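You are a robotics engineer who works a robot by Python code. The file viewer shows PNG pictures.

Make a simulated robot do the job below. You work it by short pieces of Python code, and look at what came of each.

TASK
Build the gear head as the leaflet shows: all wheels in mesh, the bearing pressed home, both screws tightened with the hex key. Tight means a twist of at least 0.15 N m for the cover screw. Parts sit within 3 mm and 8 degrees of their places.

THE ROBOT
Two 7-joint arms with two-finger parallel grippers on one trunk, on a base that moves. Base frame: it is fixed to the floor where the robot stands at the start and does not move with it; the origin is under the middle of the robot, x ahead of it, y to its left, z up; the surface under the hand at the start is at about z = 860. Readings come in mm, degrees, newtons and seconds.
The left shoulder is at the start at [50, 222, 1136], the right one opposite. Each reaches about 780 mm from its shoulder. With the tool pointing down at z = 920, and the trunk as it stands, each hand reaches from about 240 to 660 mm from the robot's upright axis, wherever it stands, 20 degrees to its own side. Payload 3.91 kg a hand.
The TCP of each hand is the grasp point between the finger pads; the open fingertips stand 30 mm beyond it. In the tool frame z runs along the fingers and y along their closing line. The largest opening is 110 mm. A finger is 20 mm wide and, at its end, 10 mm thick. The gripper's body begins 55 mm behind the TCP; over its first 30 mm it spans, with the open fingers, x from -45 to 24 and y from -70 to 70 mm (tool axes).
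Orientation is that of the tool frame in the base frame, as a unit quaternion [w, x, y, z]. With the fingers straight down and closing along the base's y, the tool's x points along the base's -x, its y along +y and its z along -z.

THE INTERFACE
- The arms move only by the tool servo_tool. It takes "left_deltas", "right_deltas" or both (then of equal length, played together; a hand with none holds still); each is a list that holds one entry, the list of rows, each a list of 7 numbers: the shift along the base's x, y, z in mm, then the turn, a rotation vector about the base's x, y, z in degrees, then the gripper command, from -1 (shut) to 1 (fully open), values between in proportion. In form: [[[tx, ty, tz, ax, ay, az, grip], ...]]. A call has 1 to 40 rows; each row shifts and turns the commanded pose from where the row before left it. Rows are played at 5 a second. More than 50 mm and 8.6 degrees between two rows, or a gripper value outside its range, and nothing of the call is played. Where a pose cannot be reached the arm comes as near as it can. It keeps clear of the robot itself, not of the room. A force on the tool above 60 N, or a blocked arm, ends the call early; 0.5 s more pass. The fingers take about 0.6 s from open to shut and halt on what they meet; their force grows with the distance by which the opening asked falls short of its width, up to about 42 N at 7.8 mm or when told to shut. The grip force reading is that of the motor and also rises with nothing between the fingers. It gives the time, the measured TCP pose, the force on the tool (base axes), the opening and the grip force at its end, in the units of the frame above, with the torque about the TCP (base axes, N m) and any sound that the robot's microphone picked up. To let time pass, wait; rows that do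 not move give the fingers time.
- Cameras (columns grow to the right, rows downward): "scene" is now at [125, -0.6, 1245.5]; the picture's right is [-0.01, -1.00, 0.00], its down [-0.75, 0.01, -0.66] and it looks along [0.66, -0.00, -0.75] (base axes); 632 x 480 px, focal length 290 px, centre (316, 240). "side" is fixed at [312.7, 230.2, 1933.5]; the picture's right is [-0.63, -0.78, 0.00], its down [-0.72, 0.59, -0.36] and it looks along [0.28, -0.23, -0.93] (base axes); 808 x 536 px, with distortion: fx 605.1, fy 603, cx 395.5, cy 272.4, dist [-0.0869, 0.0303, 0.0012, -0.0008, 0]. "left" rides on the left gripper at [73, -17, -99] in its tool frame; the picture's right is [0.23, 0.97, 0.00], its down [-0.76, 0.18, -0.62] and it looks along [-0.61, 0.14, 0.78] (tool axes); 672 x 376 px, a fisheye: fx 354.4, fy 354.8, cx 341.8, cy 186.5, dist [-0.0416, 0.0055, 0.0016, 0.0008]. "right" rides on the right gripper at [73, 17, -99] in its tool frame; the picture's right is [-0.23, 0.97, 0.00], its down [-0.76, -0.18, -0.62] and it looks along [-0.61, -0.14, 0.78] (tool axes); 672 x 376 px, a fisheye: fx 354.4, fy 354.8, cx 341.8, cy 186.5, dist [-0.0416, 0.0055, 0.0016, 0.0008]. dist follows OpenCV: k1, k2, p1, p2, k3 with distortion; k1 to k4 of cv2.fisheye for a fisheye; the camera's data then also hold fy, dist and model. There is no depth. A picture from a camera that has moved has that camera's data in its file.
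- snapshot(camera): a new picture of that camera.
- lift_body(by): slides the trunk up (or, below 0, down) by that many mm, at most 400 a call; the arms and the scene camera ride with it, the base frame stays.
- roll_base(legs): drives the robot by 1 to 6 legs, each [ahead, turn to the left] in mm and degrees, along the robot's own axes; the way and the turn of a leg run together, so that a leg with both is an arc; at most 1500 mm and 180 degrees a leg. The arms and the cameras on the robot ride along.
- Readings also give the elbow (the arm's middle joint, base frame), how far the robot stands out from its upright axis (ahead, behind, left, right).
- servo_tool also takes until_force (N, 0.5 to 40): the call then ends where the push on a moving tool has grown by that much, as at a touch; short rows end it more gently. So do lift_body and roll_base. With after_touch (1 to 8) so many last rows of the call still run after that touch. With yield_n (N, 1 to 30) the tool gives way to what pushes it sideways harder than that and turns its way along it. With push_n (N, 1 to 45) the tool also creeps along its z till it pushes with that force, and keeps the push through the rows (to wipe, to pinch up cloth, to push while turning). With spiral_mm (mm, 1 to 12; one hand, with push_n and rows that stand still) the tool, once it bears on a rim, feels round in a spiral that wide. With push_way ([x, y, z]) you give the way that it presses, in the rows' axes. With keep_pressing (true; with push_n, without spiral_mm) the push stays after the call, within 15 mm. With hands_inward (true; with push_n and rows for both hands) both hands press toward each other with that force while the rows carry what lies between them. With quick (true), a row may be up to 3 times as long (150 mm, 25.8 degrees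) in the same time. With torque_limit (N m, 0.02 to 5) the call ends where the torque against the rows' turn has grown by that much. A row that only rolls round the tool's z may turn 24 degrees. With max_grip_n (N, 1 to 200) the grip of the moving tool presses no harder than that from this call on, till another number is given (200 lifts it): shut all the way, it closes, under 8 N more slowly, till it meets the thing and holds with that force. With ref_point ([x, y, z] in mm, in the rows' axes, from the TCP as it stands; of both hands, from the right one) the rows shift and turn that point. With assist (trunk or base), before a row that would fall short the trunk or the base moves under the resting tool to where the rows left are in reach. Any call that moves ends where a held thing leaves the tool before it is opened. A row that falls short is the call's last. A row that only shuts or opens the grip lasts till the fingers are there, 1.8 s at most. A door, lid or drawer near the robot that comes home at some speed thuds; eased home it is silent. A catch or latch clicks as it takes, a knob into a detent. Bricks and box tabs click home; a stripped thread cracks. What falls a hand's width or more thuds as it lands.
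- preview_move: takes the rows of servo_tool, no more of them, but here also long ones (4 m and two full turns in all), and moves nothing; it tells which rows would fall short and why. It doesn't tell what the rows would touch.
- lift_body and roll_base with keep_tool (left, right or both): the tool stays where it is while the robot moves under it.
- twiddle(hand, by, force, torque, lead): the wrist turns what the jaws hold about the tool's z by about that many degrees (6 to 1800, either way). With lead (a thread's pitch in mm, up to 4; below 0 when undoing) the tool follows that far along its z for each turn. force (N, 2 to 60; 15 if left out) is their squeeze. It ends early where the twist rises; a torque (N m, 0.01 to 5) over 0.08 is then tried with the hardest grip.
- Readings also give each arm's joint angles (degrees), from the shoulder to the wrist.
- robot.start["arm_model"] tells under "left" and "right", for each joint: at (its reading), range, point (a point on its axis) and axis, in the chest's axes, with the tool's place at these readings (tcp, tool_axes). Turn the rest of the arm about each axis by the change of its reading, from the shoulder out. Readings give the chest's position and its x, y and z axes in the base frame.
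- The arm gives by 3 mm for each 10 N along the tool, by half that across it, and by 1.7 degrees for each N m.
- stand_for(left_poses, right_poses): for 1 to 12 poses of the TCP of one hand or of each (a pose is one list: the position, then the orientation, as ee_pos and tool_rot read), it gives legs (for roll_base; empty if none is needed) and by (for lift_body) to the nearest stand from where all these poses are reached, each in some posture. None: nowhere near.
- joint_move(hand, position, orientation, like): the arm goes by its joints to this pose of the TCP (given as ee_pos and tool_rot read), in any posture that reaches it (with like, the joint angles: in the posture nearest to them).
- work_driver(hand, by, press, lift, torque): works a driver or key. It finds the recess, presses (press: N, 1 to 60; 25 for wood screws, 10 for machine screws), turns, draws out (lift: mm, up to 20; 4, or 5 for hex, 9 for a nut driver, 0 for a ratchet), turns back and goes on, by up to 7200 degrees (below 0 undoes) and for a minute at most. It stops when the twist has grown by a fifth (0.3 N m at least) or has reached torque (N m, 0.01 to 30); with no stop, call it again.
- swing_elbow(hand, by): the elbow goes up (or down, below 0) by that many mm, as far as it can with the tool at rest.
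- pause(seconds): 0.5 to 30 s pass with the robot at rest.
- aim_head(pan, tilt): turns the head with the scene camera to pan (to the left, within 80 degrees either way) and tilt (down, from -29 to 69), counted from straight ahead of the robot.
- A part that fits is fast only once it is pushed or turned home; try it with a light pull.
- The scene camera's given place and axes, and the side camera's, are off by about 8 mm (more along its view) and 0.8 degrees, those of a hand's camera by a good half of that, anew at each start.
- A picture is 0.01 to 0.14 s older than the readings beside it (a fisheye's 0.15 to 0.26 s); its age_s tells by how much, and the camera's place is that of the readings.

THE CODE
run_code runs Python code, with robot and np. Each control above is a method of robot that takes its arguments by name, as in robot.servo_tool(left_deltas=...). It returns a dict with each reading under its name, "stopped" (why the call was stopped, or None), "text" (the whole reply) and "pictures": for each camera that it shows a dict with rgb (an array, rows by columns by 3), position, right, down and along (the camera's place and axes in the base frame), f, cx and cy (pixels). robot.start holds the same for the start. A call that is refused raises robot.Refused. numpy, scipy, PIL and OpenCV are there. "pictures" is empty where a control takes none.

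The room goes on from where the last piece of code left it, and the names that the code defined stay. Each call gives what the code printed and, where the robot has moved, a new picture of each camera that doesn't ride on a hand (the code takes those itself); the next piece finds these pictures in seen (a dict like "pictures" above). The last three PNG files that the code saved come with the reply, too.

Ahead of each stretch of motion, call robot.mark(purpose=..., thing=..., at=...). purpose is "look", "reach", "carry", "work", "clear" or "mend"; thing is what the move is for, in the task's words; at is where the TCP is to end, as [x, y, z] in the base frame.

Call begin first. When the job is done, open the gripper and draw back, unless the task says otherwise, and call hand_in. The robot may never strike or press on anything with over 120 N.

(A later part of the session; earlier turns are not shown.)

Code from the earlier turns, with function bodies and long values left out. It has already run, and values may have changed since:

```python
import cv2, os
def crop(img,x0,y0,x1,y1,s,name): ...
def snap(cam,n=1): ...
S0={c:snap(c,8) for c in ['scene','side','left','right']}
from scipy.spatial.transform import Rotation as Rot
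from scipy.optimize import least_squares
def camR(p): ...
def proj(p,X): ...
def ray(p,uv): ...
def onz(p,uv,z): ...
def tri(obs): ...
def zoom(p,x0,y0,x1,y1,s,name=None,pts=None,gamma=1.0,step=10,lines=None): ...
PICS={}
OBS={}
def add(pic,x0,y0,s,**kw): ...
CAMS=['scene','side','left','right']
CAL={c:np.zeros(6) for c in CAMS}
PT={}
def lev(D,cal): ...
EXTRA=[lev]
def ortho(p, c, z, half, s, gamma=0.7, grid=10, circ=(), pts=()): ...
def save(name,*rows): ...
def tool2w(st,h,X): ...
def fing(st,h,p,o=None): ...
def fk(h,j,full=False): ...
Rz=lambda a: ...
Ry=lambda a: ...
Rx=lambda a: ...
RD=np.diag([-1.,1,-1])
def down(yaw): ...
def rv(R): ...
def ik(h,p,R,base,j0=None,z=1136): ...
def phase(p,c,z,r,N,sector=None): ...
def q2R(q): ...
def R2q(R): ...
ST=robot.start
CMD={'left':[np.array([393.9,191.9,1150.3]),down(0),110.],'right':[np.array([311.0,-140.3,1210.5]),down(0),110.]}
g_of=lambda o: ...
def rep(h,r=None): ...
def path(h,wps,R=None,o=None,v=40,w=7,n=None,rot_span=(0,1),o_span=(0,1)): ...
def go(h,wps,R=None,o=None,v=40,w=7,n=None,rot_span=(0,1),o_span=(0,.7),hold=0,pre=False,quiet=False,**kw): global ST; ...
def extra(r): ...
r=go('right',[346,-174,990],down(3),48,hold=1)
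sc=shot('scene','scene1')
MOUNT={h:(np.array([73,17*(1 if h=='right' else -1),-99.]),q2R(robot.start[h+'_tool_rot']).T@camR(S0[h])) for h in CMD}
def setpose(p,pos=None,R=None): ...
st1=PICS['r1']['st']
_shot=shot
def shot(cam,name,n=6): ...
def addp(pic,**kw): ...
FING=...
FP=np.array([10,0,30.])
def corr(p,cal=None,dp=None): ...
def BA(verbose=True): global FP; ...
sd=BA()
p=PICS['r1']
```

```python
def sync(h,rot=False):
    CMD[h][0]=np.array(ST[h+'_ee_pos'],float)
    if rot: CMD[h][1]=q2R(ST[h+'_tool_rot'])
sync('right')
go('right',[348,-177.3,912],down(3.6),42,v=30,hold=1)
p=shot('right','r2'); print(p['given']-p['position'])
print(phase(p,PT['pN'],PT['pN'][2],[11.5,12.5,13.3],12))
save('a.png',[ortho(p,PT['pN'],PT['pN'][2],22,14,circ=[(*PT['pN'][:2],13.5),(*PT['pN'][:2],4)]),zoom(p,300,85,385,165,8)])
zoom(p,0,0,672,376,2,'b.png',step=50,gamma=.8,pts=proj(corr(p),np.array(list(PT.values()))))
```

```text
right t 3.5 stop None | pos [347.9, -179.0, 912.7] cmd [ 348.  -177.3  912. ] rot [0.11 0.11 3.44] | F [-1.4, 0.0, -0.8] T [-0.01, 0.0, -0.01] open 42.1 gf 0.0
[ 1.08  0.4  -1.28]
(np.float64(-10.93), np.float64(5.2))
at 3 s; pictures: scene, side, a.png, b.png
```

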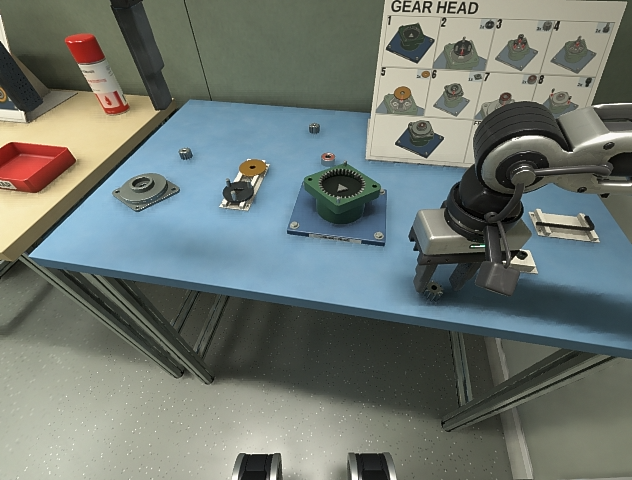

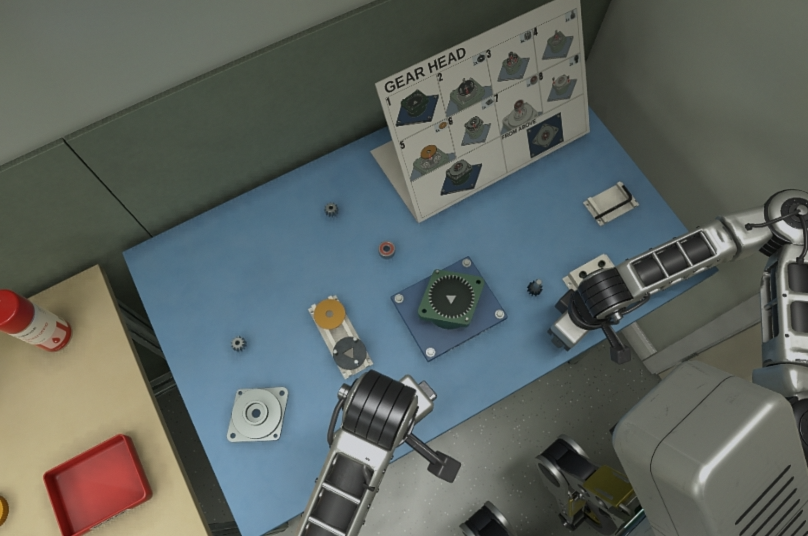

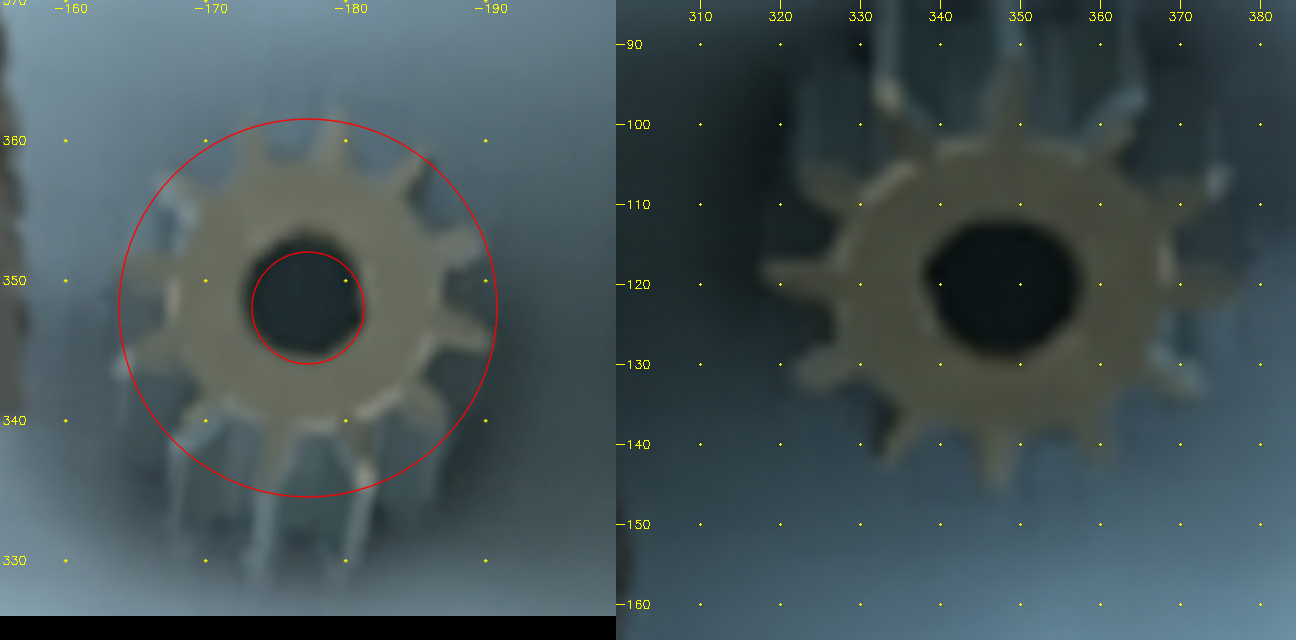

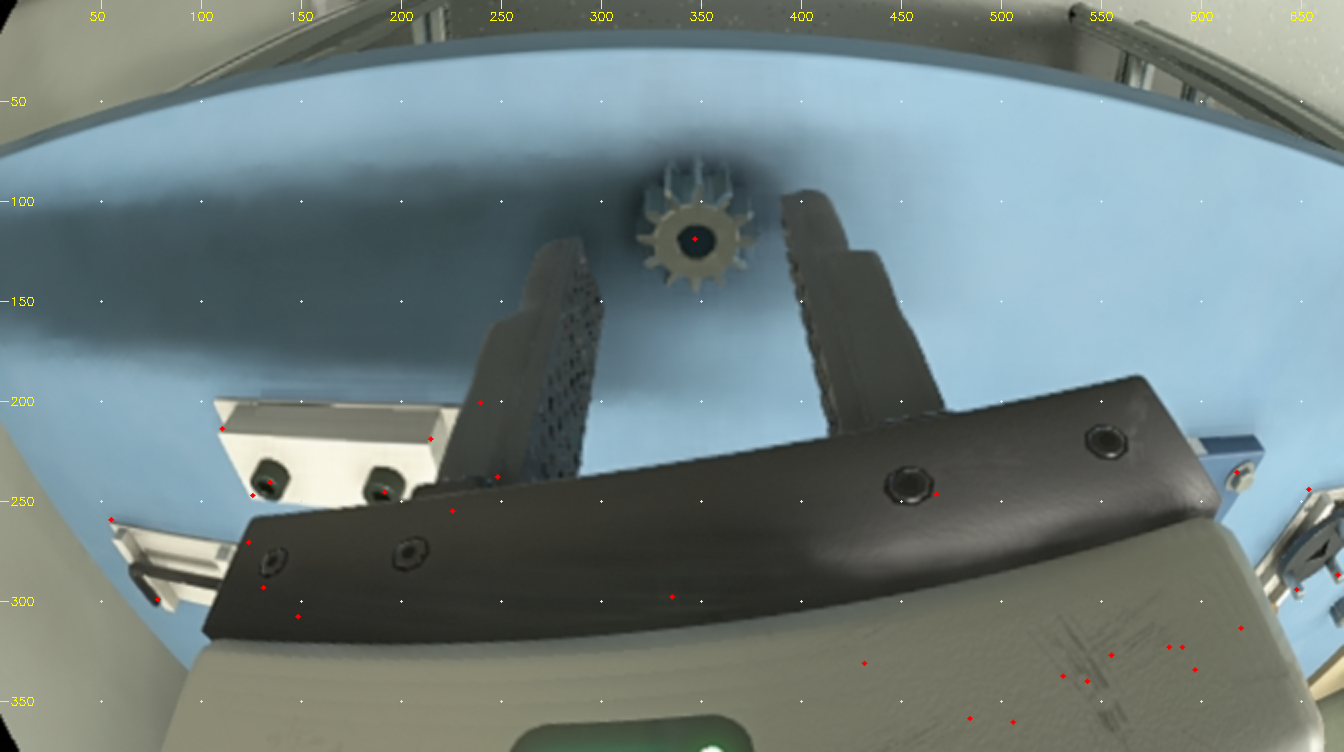

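```python
p=PICS['r2']; pts=proj(corr(p),np.array(list(PT.values())))
save('a.png',[zoom(p,45,190,235,310,6,gamma=.7,pts=pts),zoom(p,595,210,672,320,6,gamma=.7,pts=pts)])
for k in ['right0','r1','r2']:
    s=PICS[k]['st']; a,b=fk('right',s['right_joint angles']); print(a+[0,0,1136],s['right_ee_pos'],s['chest position'],s['chest axes'],rv(b@RD.T))
print(seen['scene']['position'],seen['scene']['along'],S0['scene']['along'])
```

```text
[ 310.95 -140.62 1210.55] [311.1, -139.9, 1211.0] [0.4, -0.3, 1137.7] [[1.0, 0.0, 0.0], [0.0, 1.0, 0.0], [0.0, 0.0, 1.0]] [-0.08  0.01  0.02]
[ 346.35 -174.68  990.45] [346.8, -174.0, 990.3] [0.4, -0.3, 1137.8] [[1.0, 0.0, 0.0], [0.0, 1.0, 0.0], [0.0, 0.0, 1.0]] [0.09 0.12 2.93]
[ 347.83 -179.28  914.29] [347.9, -179.0, 912.7] [0.9, -0.5, 1133.4] [[1.0, 0.0, 0.0], [0.0, 1.0, 0.0], [0.0, 0.0, 1.0]] [0.07 0.11 3.29]
[ 125.    -0.6 1243.2] [ 0.66 -0.   -0.75] [ 0.66 -0.   -0.75]
at 3 s; pictures: a.png
```

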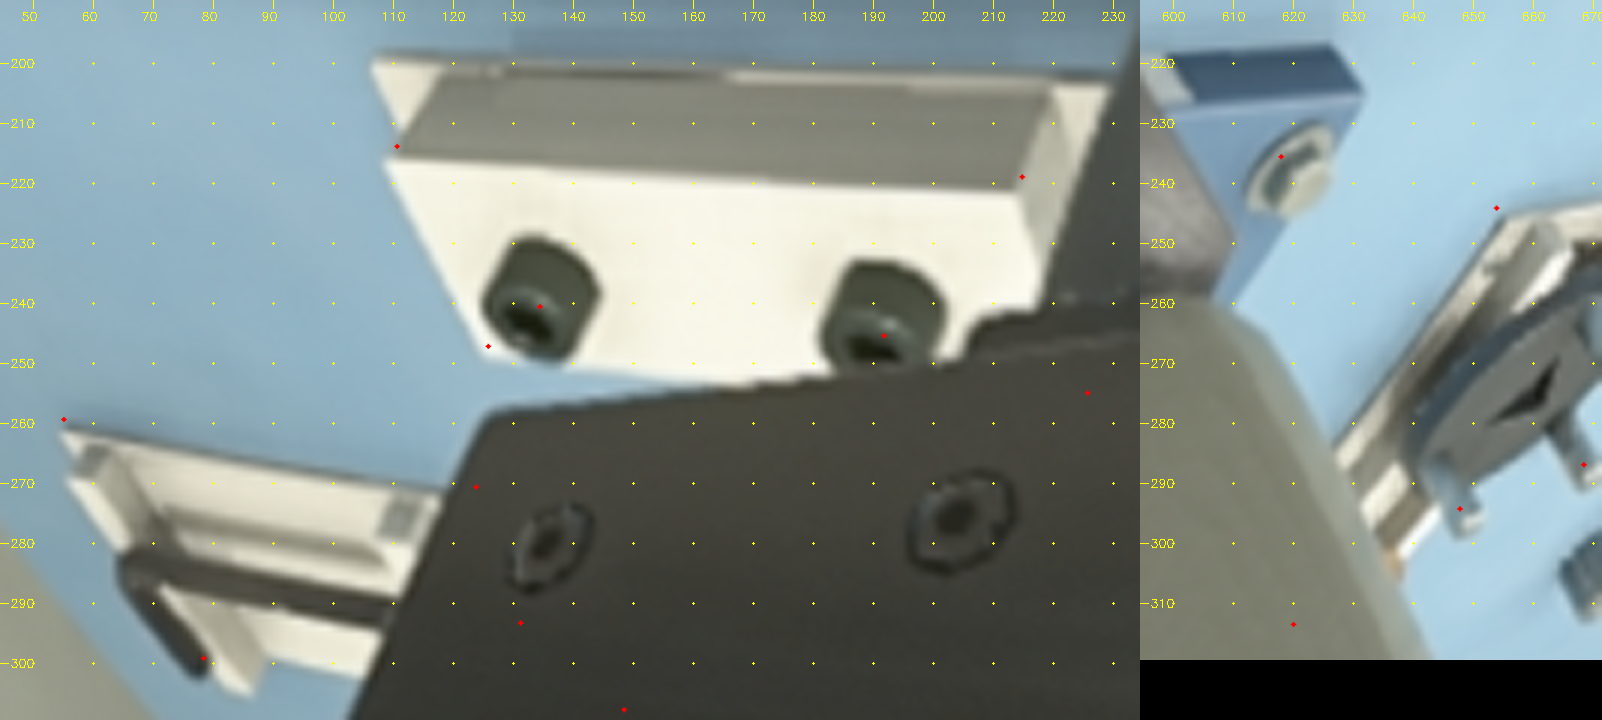

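```python
addp('r2',pN=(347.8,120.3),btNR=(108.3,215.9),btNL=(213.4,222),btFR=(123.8,249),kbNR=(54,260.6),trNR=(654.8,245.8),cR=(648.8,296.5),cL=(669.5,289.4),s2=(132.2,243.3))
for k in ['bNL','bNR','bFR']: pass
sd=BA()
for n in ['pN','pL','pF','sun','hL','hR','cN','cL','cR','trNL','bbNL','kL','s2','btNL']: print(n,PT[n],sd[n])
p=PICS['r2']
def intool(p,X): 
    return (np.asarray(X)-p['tcp']-p.get('dp',np.zeros(6))[:3])@p['R']
print(intool(p,PT['pN']))
```

```text
side0 rms 0.19 None []
left0 rms 0.22 [ 0.1   0.16  0.13  0.01 -0.03  0.04] []
right0 rms 0.23 [-0.03  0.03 -0.18  0.07  0.01 -0.02] []
scene0 rms 0.21 None []
r1 rms 0.24 [-0.23  0.28  1.35 -0.02 -0.05 -0.01] []
r2 rms 0.13 [ 0.16  0.05 -0.89  0.01  0.06  0.07] []
fing [[-0.1  0.1 -0.3 -0.1 -0.   0.2 -0.  -0.5 -0.4 -0.2  0.6 -1.4 -0.5 -0.8  0.4 -0.5]
 [-0.  -0.2 -0.3 -0.3 -0.2 -0.8  0.   0.7  0.4  0.7  0.2 -0.2  0.3  0.2 -0.4  0.4]]
FP [ 9.63  0.91 30.  ]
scene [ 6.34  0.11  3.15 -0.64 -0.21  0.03] [0.63 0.81 0.66 0.11 0.09 0.08]
side [-3.4   1.03  5.58  0.08 -0.37 -0.02] [2.82 3.39 1.91 0.18 0.15 0.11]
left [-1.76 -2.41  4.42 -0.11  0.01  0.25] [0.41 0.58 0.75 0.15 0.13 0.09]
right [-1.13  4.39 -5.07  0.04  0.27 -0.35] [0.32 0.56 0.78 0.12 0.1  0.09]
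pN [ 347.51 -176.83  877.25] [0.53 0.36 1.25]
pL [707.47 288.98 877.24] [1.56 1.02 1.27]
pF [818.32  -4.26 877.23] [1.7  1.03 1.28]
sun [ 447.86 -199.63  902.8 ] [0.77 0.48 1.25]
hL [530.85   2.76 930.61] [0.9  0.55 1.16]
hR [ 511.63 -105.37  930.62] [0.79 0.53 1.16]
cN [542.39 145.27 893.7 ] [1.09 0.62 1.49]
cL [579.09 162.63 894.38] [1.06 0.68 1.25]
cR [575.83 121.45 893.33] [1.   0.66 1.25]
trNL [536.36 177.81 861.74] [0.97 0.68 1.21]
bbNL [ 398.1  -250.23  862.49] [0.79 0.85 1.6 ]
kL [ 477.06 -390.82  874.15] [1.19 1.3  1.68]
s2 [ 400.5  -324.82  887.08] [0.82 0.86 1.34]
btNL [ 395.78 -261.68  879.56] [0.74 0.63 1.32]
[ 0.35  2.08 34.57]
at 3 s; pictures: none, as the robot has not moved
```

```python
def step(h,d,R=None,o=None,**kw): return go(h,CMD[h][0]+np.array(d,float),R,o,**kw)
def grip(h,o,n=1,**kw):
    global ST
    ST=robot.servo_tool(**{h+'_deltas':[[[0,0,0,0,0,0,g_of(o)]]*n]},**kw); CMD[h][2]=o; rep(h); print(extra(ST)); return ST
sync('right')
step('right',[-.45,2.0,-12.6],down(4.0),v=10)
grip('right',0,2,max_grip_n=22)
p=shot('right','r3'); print(p['given']-p['position'])
print(phase(p,PT['pN'],PT['pN'][2],[11.5,12.5],12))
save('a.png',[ortho(p,PT['pN'],PT['pN'][2],22,14,circ=[(*PT['pN'][:2],13.5),(*PT['pN'][:2],4.2)]),zoom(p,295,100,385,180,8,gamma=.7)])
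```

```text
right t 4.1 stop None | pos [348.0, -175.9, 901.2] cmd [ 347.45 -177.    900.1 ] rot [0.11 0.11 3.9 ] | F [0.2, 0.3, -0.9] T [0.01, -0.04, -0.04] open 42.1 gf 0.0
right t 5.5 stop None | pos [348.1, -175.9, 901.2] cmd [ 347.45 -177.    900.1 ] rot [0.11 0.11 3.9 ] | F [-0.9, -0.1, -1.0] T [-0.02, 0.0, 0.0] open 25.8 gf 20.2
['left_mean force: [-0.22, -0.03, 0.03]', 'right_mean force: [-0.2, -0.35, 0.09]', "right joints allow a turn about the tool's z of: [280.0, -60.0]"]
[ 1.08  1.09 -2.18]
(np.float64(-12.84), np.float64(3.1))
at 6 s; pictures: scene, side, a.png
```

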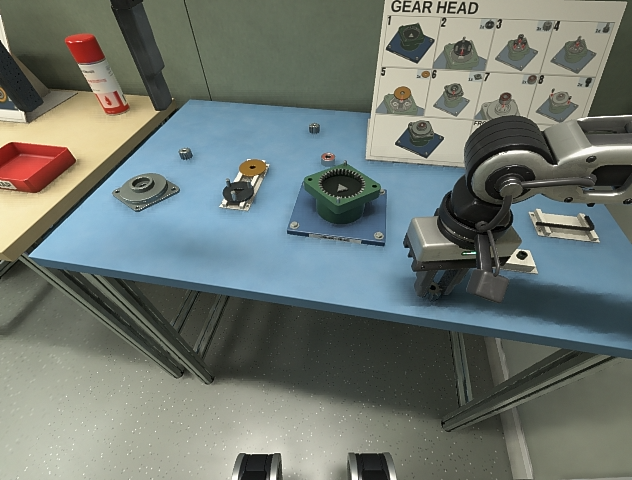

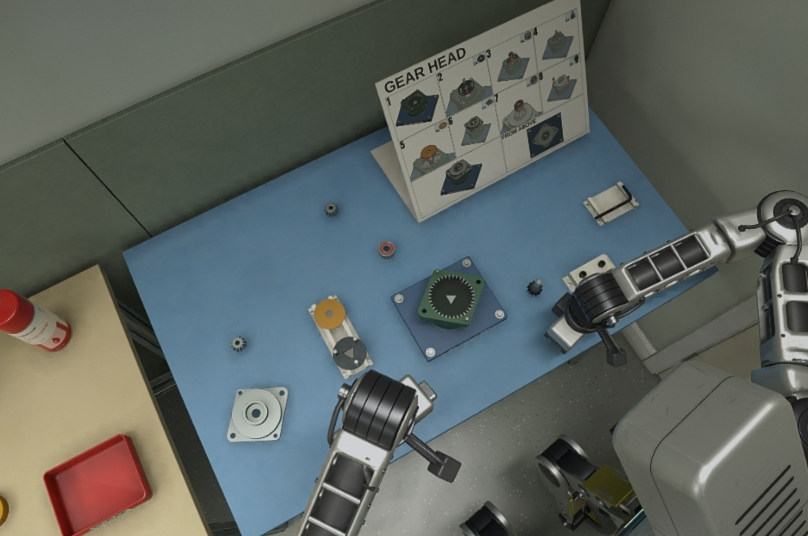

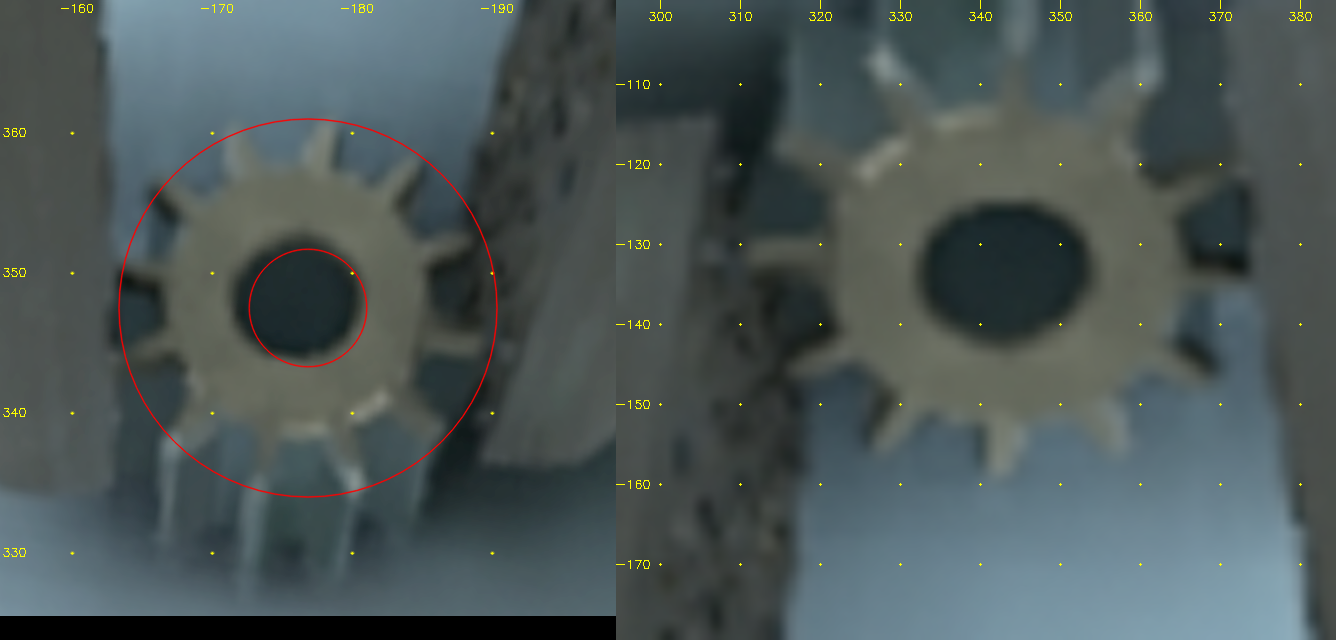

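```python
robot.mark(purpose='carry',thing='planet wheel',at=[360,-176,1010])
sync('right')
go('right',[[348,-176,950],[360,-176,1010]],v=35)
robot.mark(purpose='reach',thing='carrier',at=[577,142,918])
ST=robot.roll_base(legs=[[166,-18]])
print(ST['text'])
for h in CMD: sync(h,True)
sc=shot('scene','scene2'); l=shot('left','l1'); r=shot('right','r4')
save('a.png',[zoom(l,0,0,672,376,2,step=50,gamma=.8,pts=proj(corr(l),np.array(list(PT.values()))))],[zoom(r,0,0,672,376,2,step=50,gamma=.8,pts=proj(corr(r),np.array(list(PT.values()))))])
zoom(sc,0,0,632,480,2,'b.png',step=50,gamma=.8,pts=proj(corr(sc),np.array(list(PT.values()))))
```

```text
right t 7.0 stop None | pos [357.9, -175.0, 1007.8] cmd [ 360. -176. 1010.] rot [0.11 0.11 3.9 ] | F [0.2, 0.2, -0.5] T [0.0, 0.0, -0.02] open 25.8 gf 20.0
clock: 8.7
left_ee_pos: [597.9, 37.6, 1149.4]
left_tool_rot: [-0.001, 0.155, 0.988, 0.0]
left_wrist_force: [-0.1, 0.2, -0.3]
left_wrist_torque: [0.03, 0.02, -0.02]
left_opening: 110.1
left_gripper_force: 0.0
left_joint angles: [107.9, 44.1, -73.1, 101.7, 110.3, -115.2, 64.1]
left_elbow: [540.5, 285.7, 1211.2]
right_ee_pos: [453.3, -301.9, 1008.5]
right_tool_rot: [-0.001, 0.121, 0.993, 0.001]
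right_wrist_force: [0.2, -0.5, -1.2]
right_wrist_torque: [-0.02, -0.01, -0.03]
right_opening: 25.8
right_gripper_force: 19.7
right_joint angles: [106.3, 51.1, -95.7, 122.2, -77.5, 90.5, -113.2]
right_elbow: [262.7, -519.5, 1190.8]
trunk travel left (down, up): [-378.0, 105.0]
robot x, y, heading: [164.2, -27.5, -17.9]
stands out: [439.0, 293.0, 484.0, 502.0]
chest position: [164.9, -26.6, 1137.4]
chest axes: [[0.9524, -0.3048, -0.0004], [0.3048, 0.9524, 0.0], [0.0003, -0.0002, 1.0]]
head pan, tilt: [-0.4, 48.8]
at 9 s; pictures: scene, side, a.png, b.png
```

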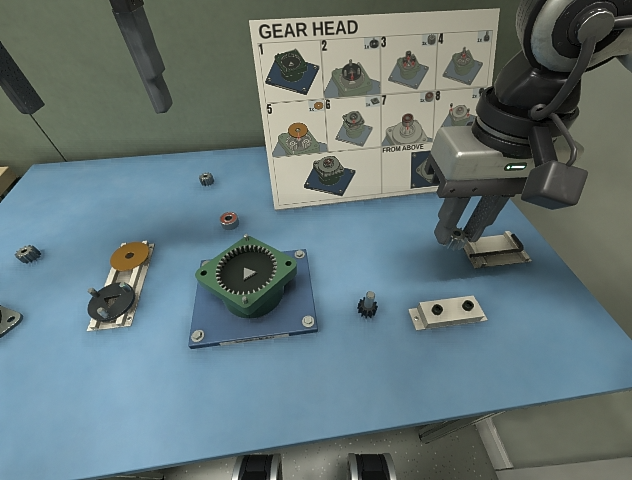

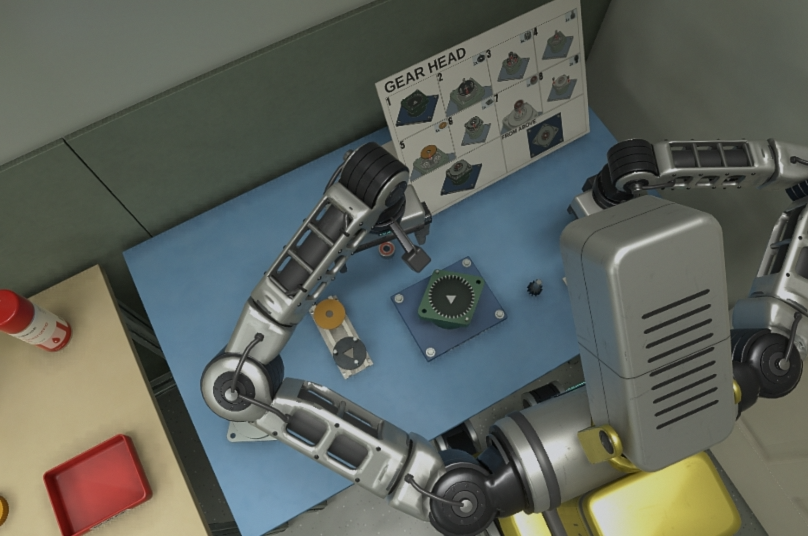

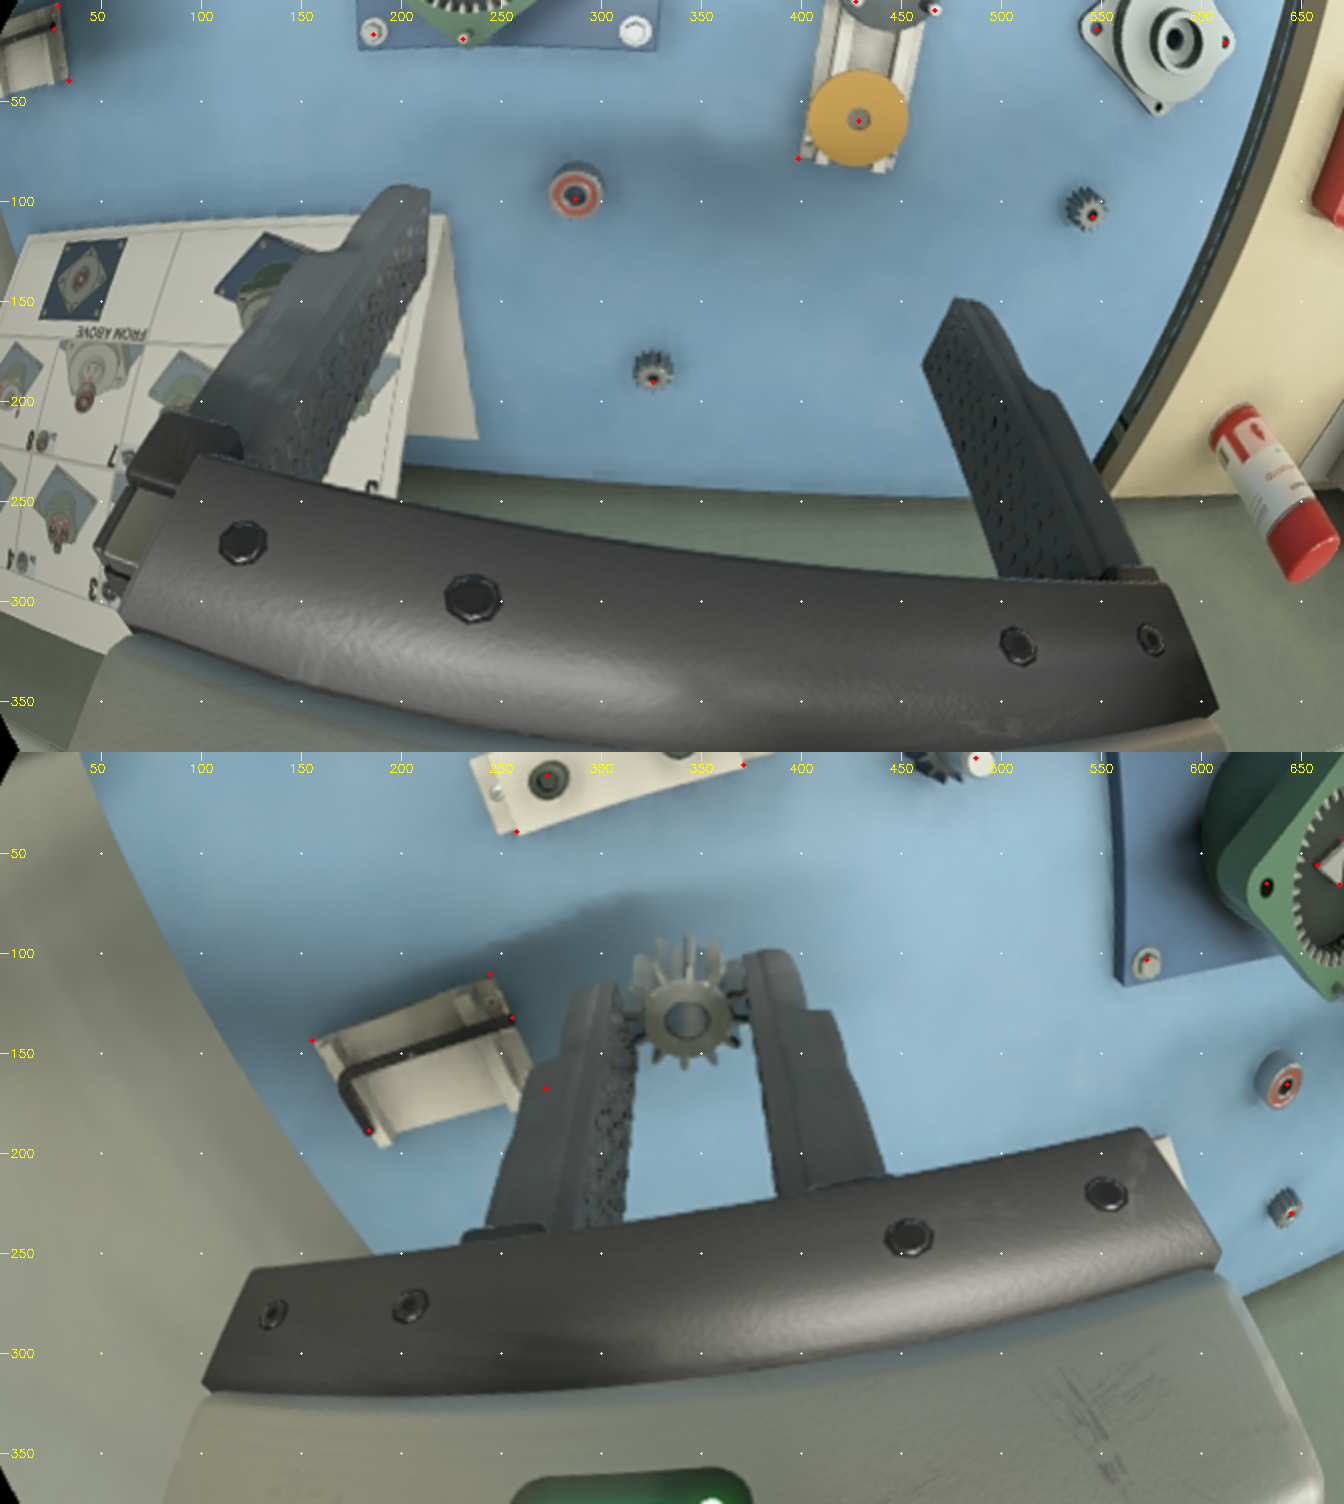

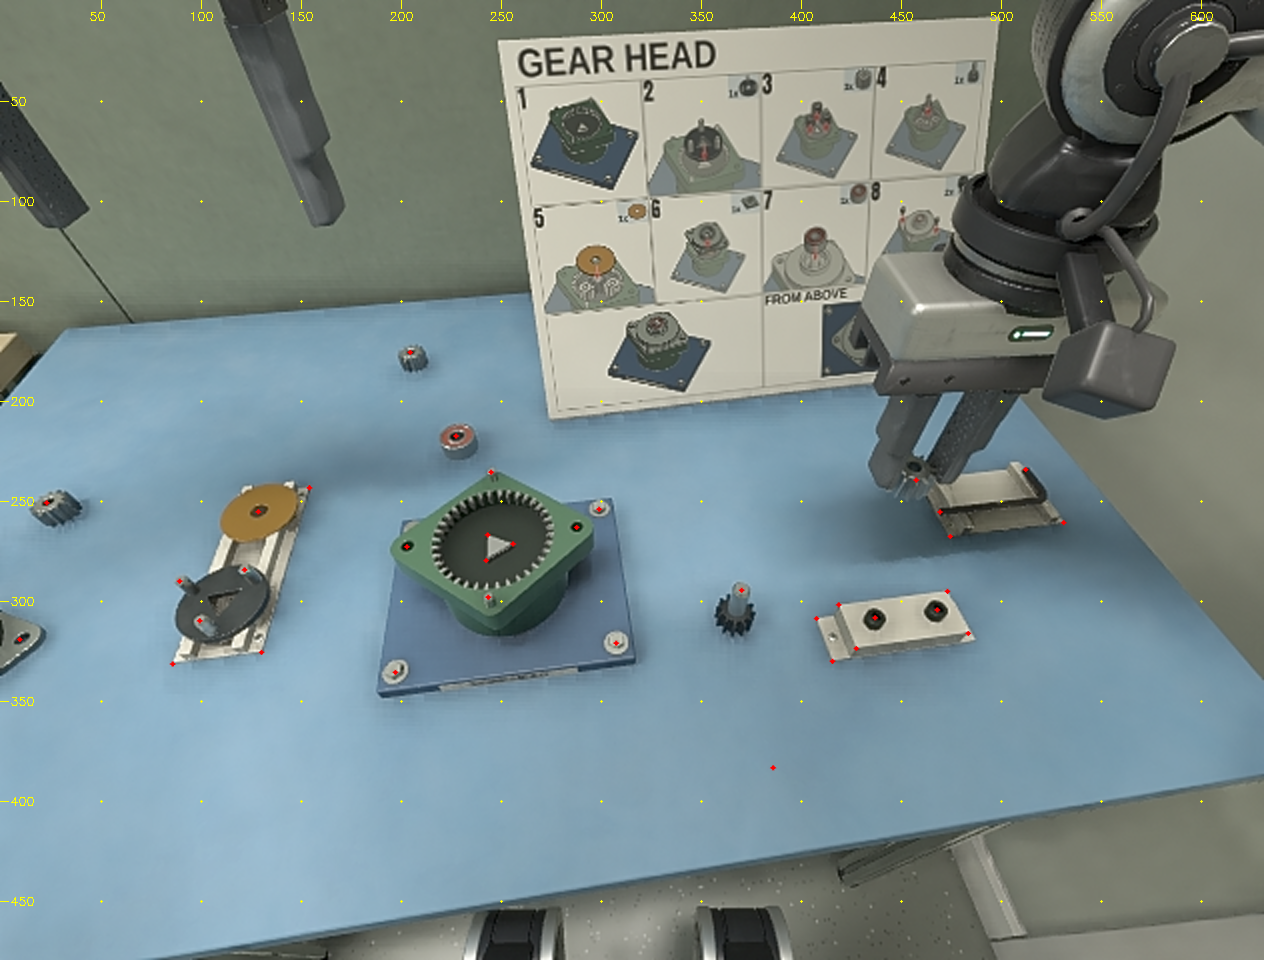

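```python
BASE=[164.5,-27,-17.8]
robot.mark(purpose='reach',thing='carrier',at=[577,142,918])
go('left',[577,142,965],down(-5),64,pre=True)
go('left',[577,142,965],down(-5),64,hold=2)
l=shot('left','l2'); print(l['given']-l['position'])
def tiles(pic,names,r=12,s=8,gamma=.75):
    p=PICS[pic]; T=[]
    img=np.pad(p['rgb'],((0,40),(0,40),(0,0)))
    for n in names:
        u,v=proj(corr(p),PT[n]); x0=max(0,int(u)-r); y0=max(0,int(v)-r)
        t=zoom(img,x0,y0,x0+2*r,y0+2*r,s,gamma=gamma,step=5,pts=[(u,v)])
        cv2.putText(t,'%s %.1f %.1f'%(n,u,v),(2,2*r*s-5),0,.45,(0,255,0),1); T.append(t)
    return T
zoom(l,0,0,672,376,2,'a.png',step=50,gamma=.8,pts=proj(corr(l),np.array(list(PT.values()))))
zoom(l,240,20,440,220,6,'b.png',gamma=.8,pts=proj(corr(l),np.array(list(PT.values()))))
save('c.png',tiles('l1',['brg','pF','pL','wash','vR','vL','dF','cL']),tiles('r4',['hR','s2','sun','btFR','kbNR','kbNL','kL','brg']),tiles('scene2',['hL','hR','dF','dN','sun','brg','wash','cN']),tiles('scene2',['cL','cR','pL','pF','vR','btFL','btFR','btNL']))
```

```text
8 every row is in reach
left t 10.7 stop None | pos [577.2, 141.6, 965.0] cmd [577. 142. 965.] rot [-0.11 -0.11 -4.7 ] | F [0.6, 0.1, -0.9] T [0.02, -0.03, -0.01] open 64.2 gf 0.2
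[1.04 1.16 0.02]
at 11 s; pictures: scene, side, a.png, b.png, c.png
```

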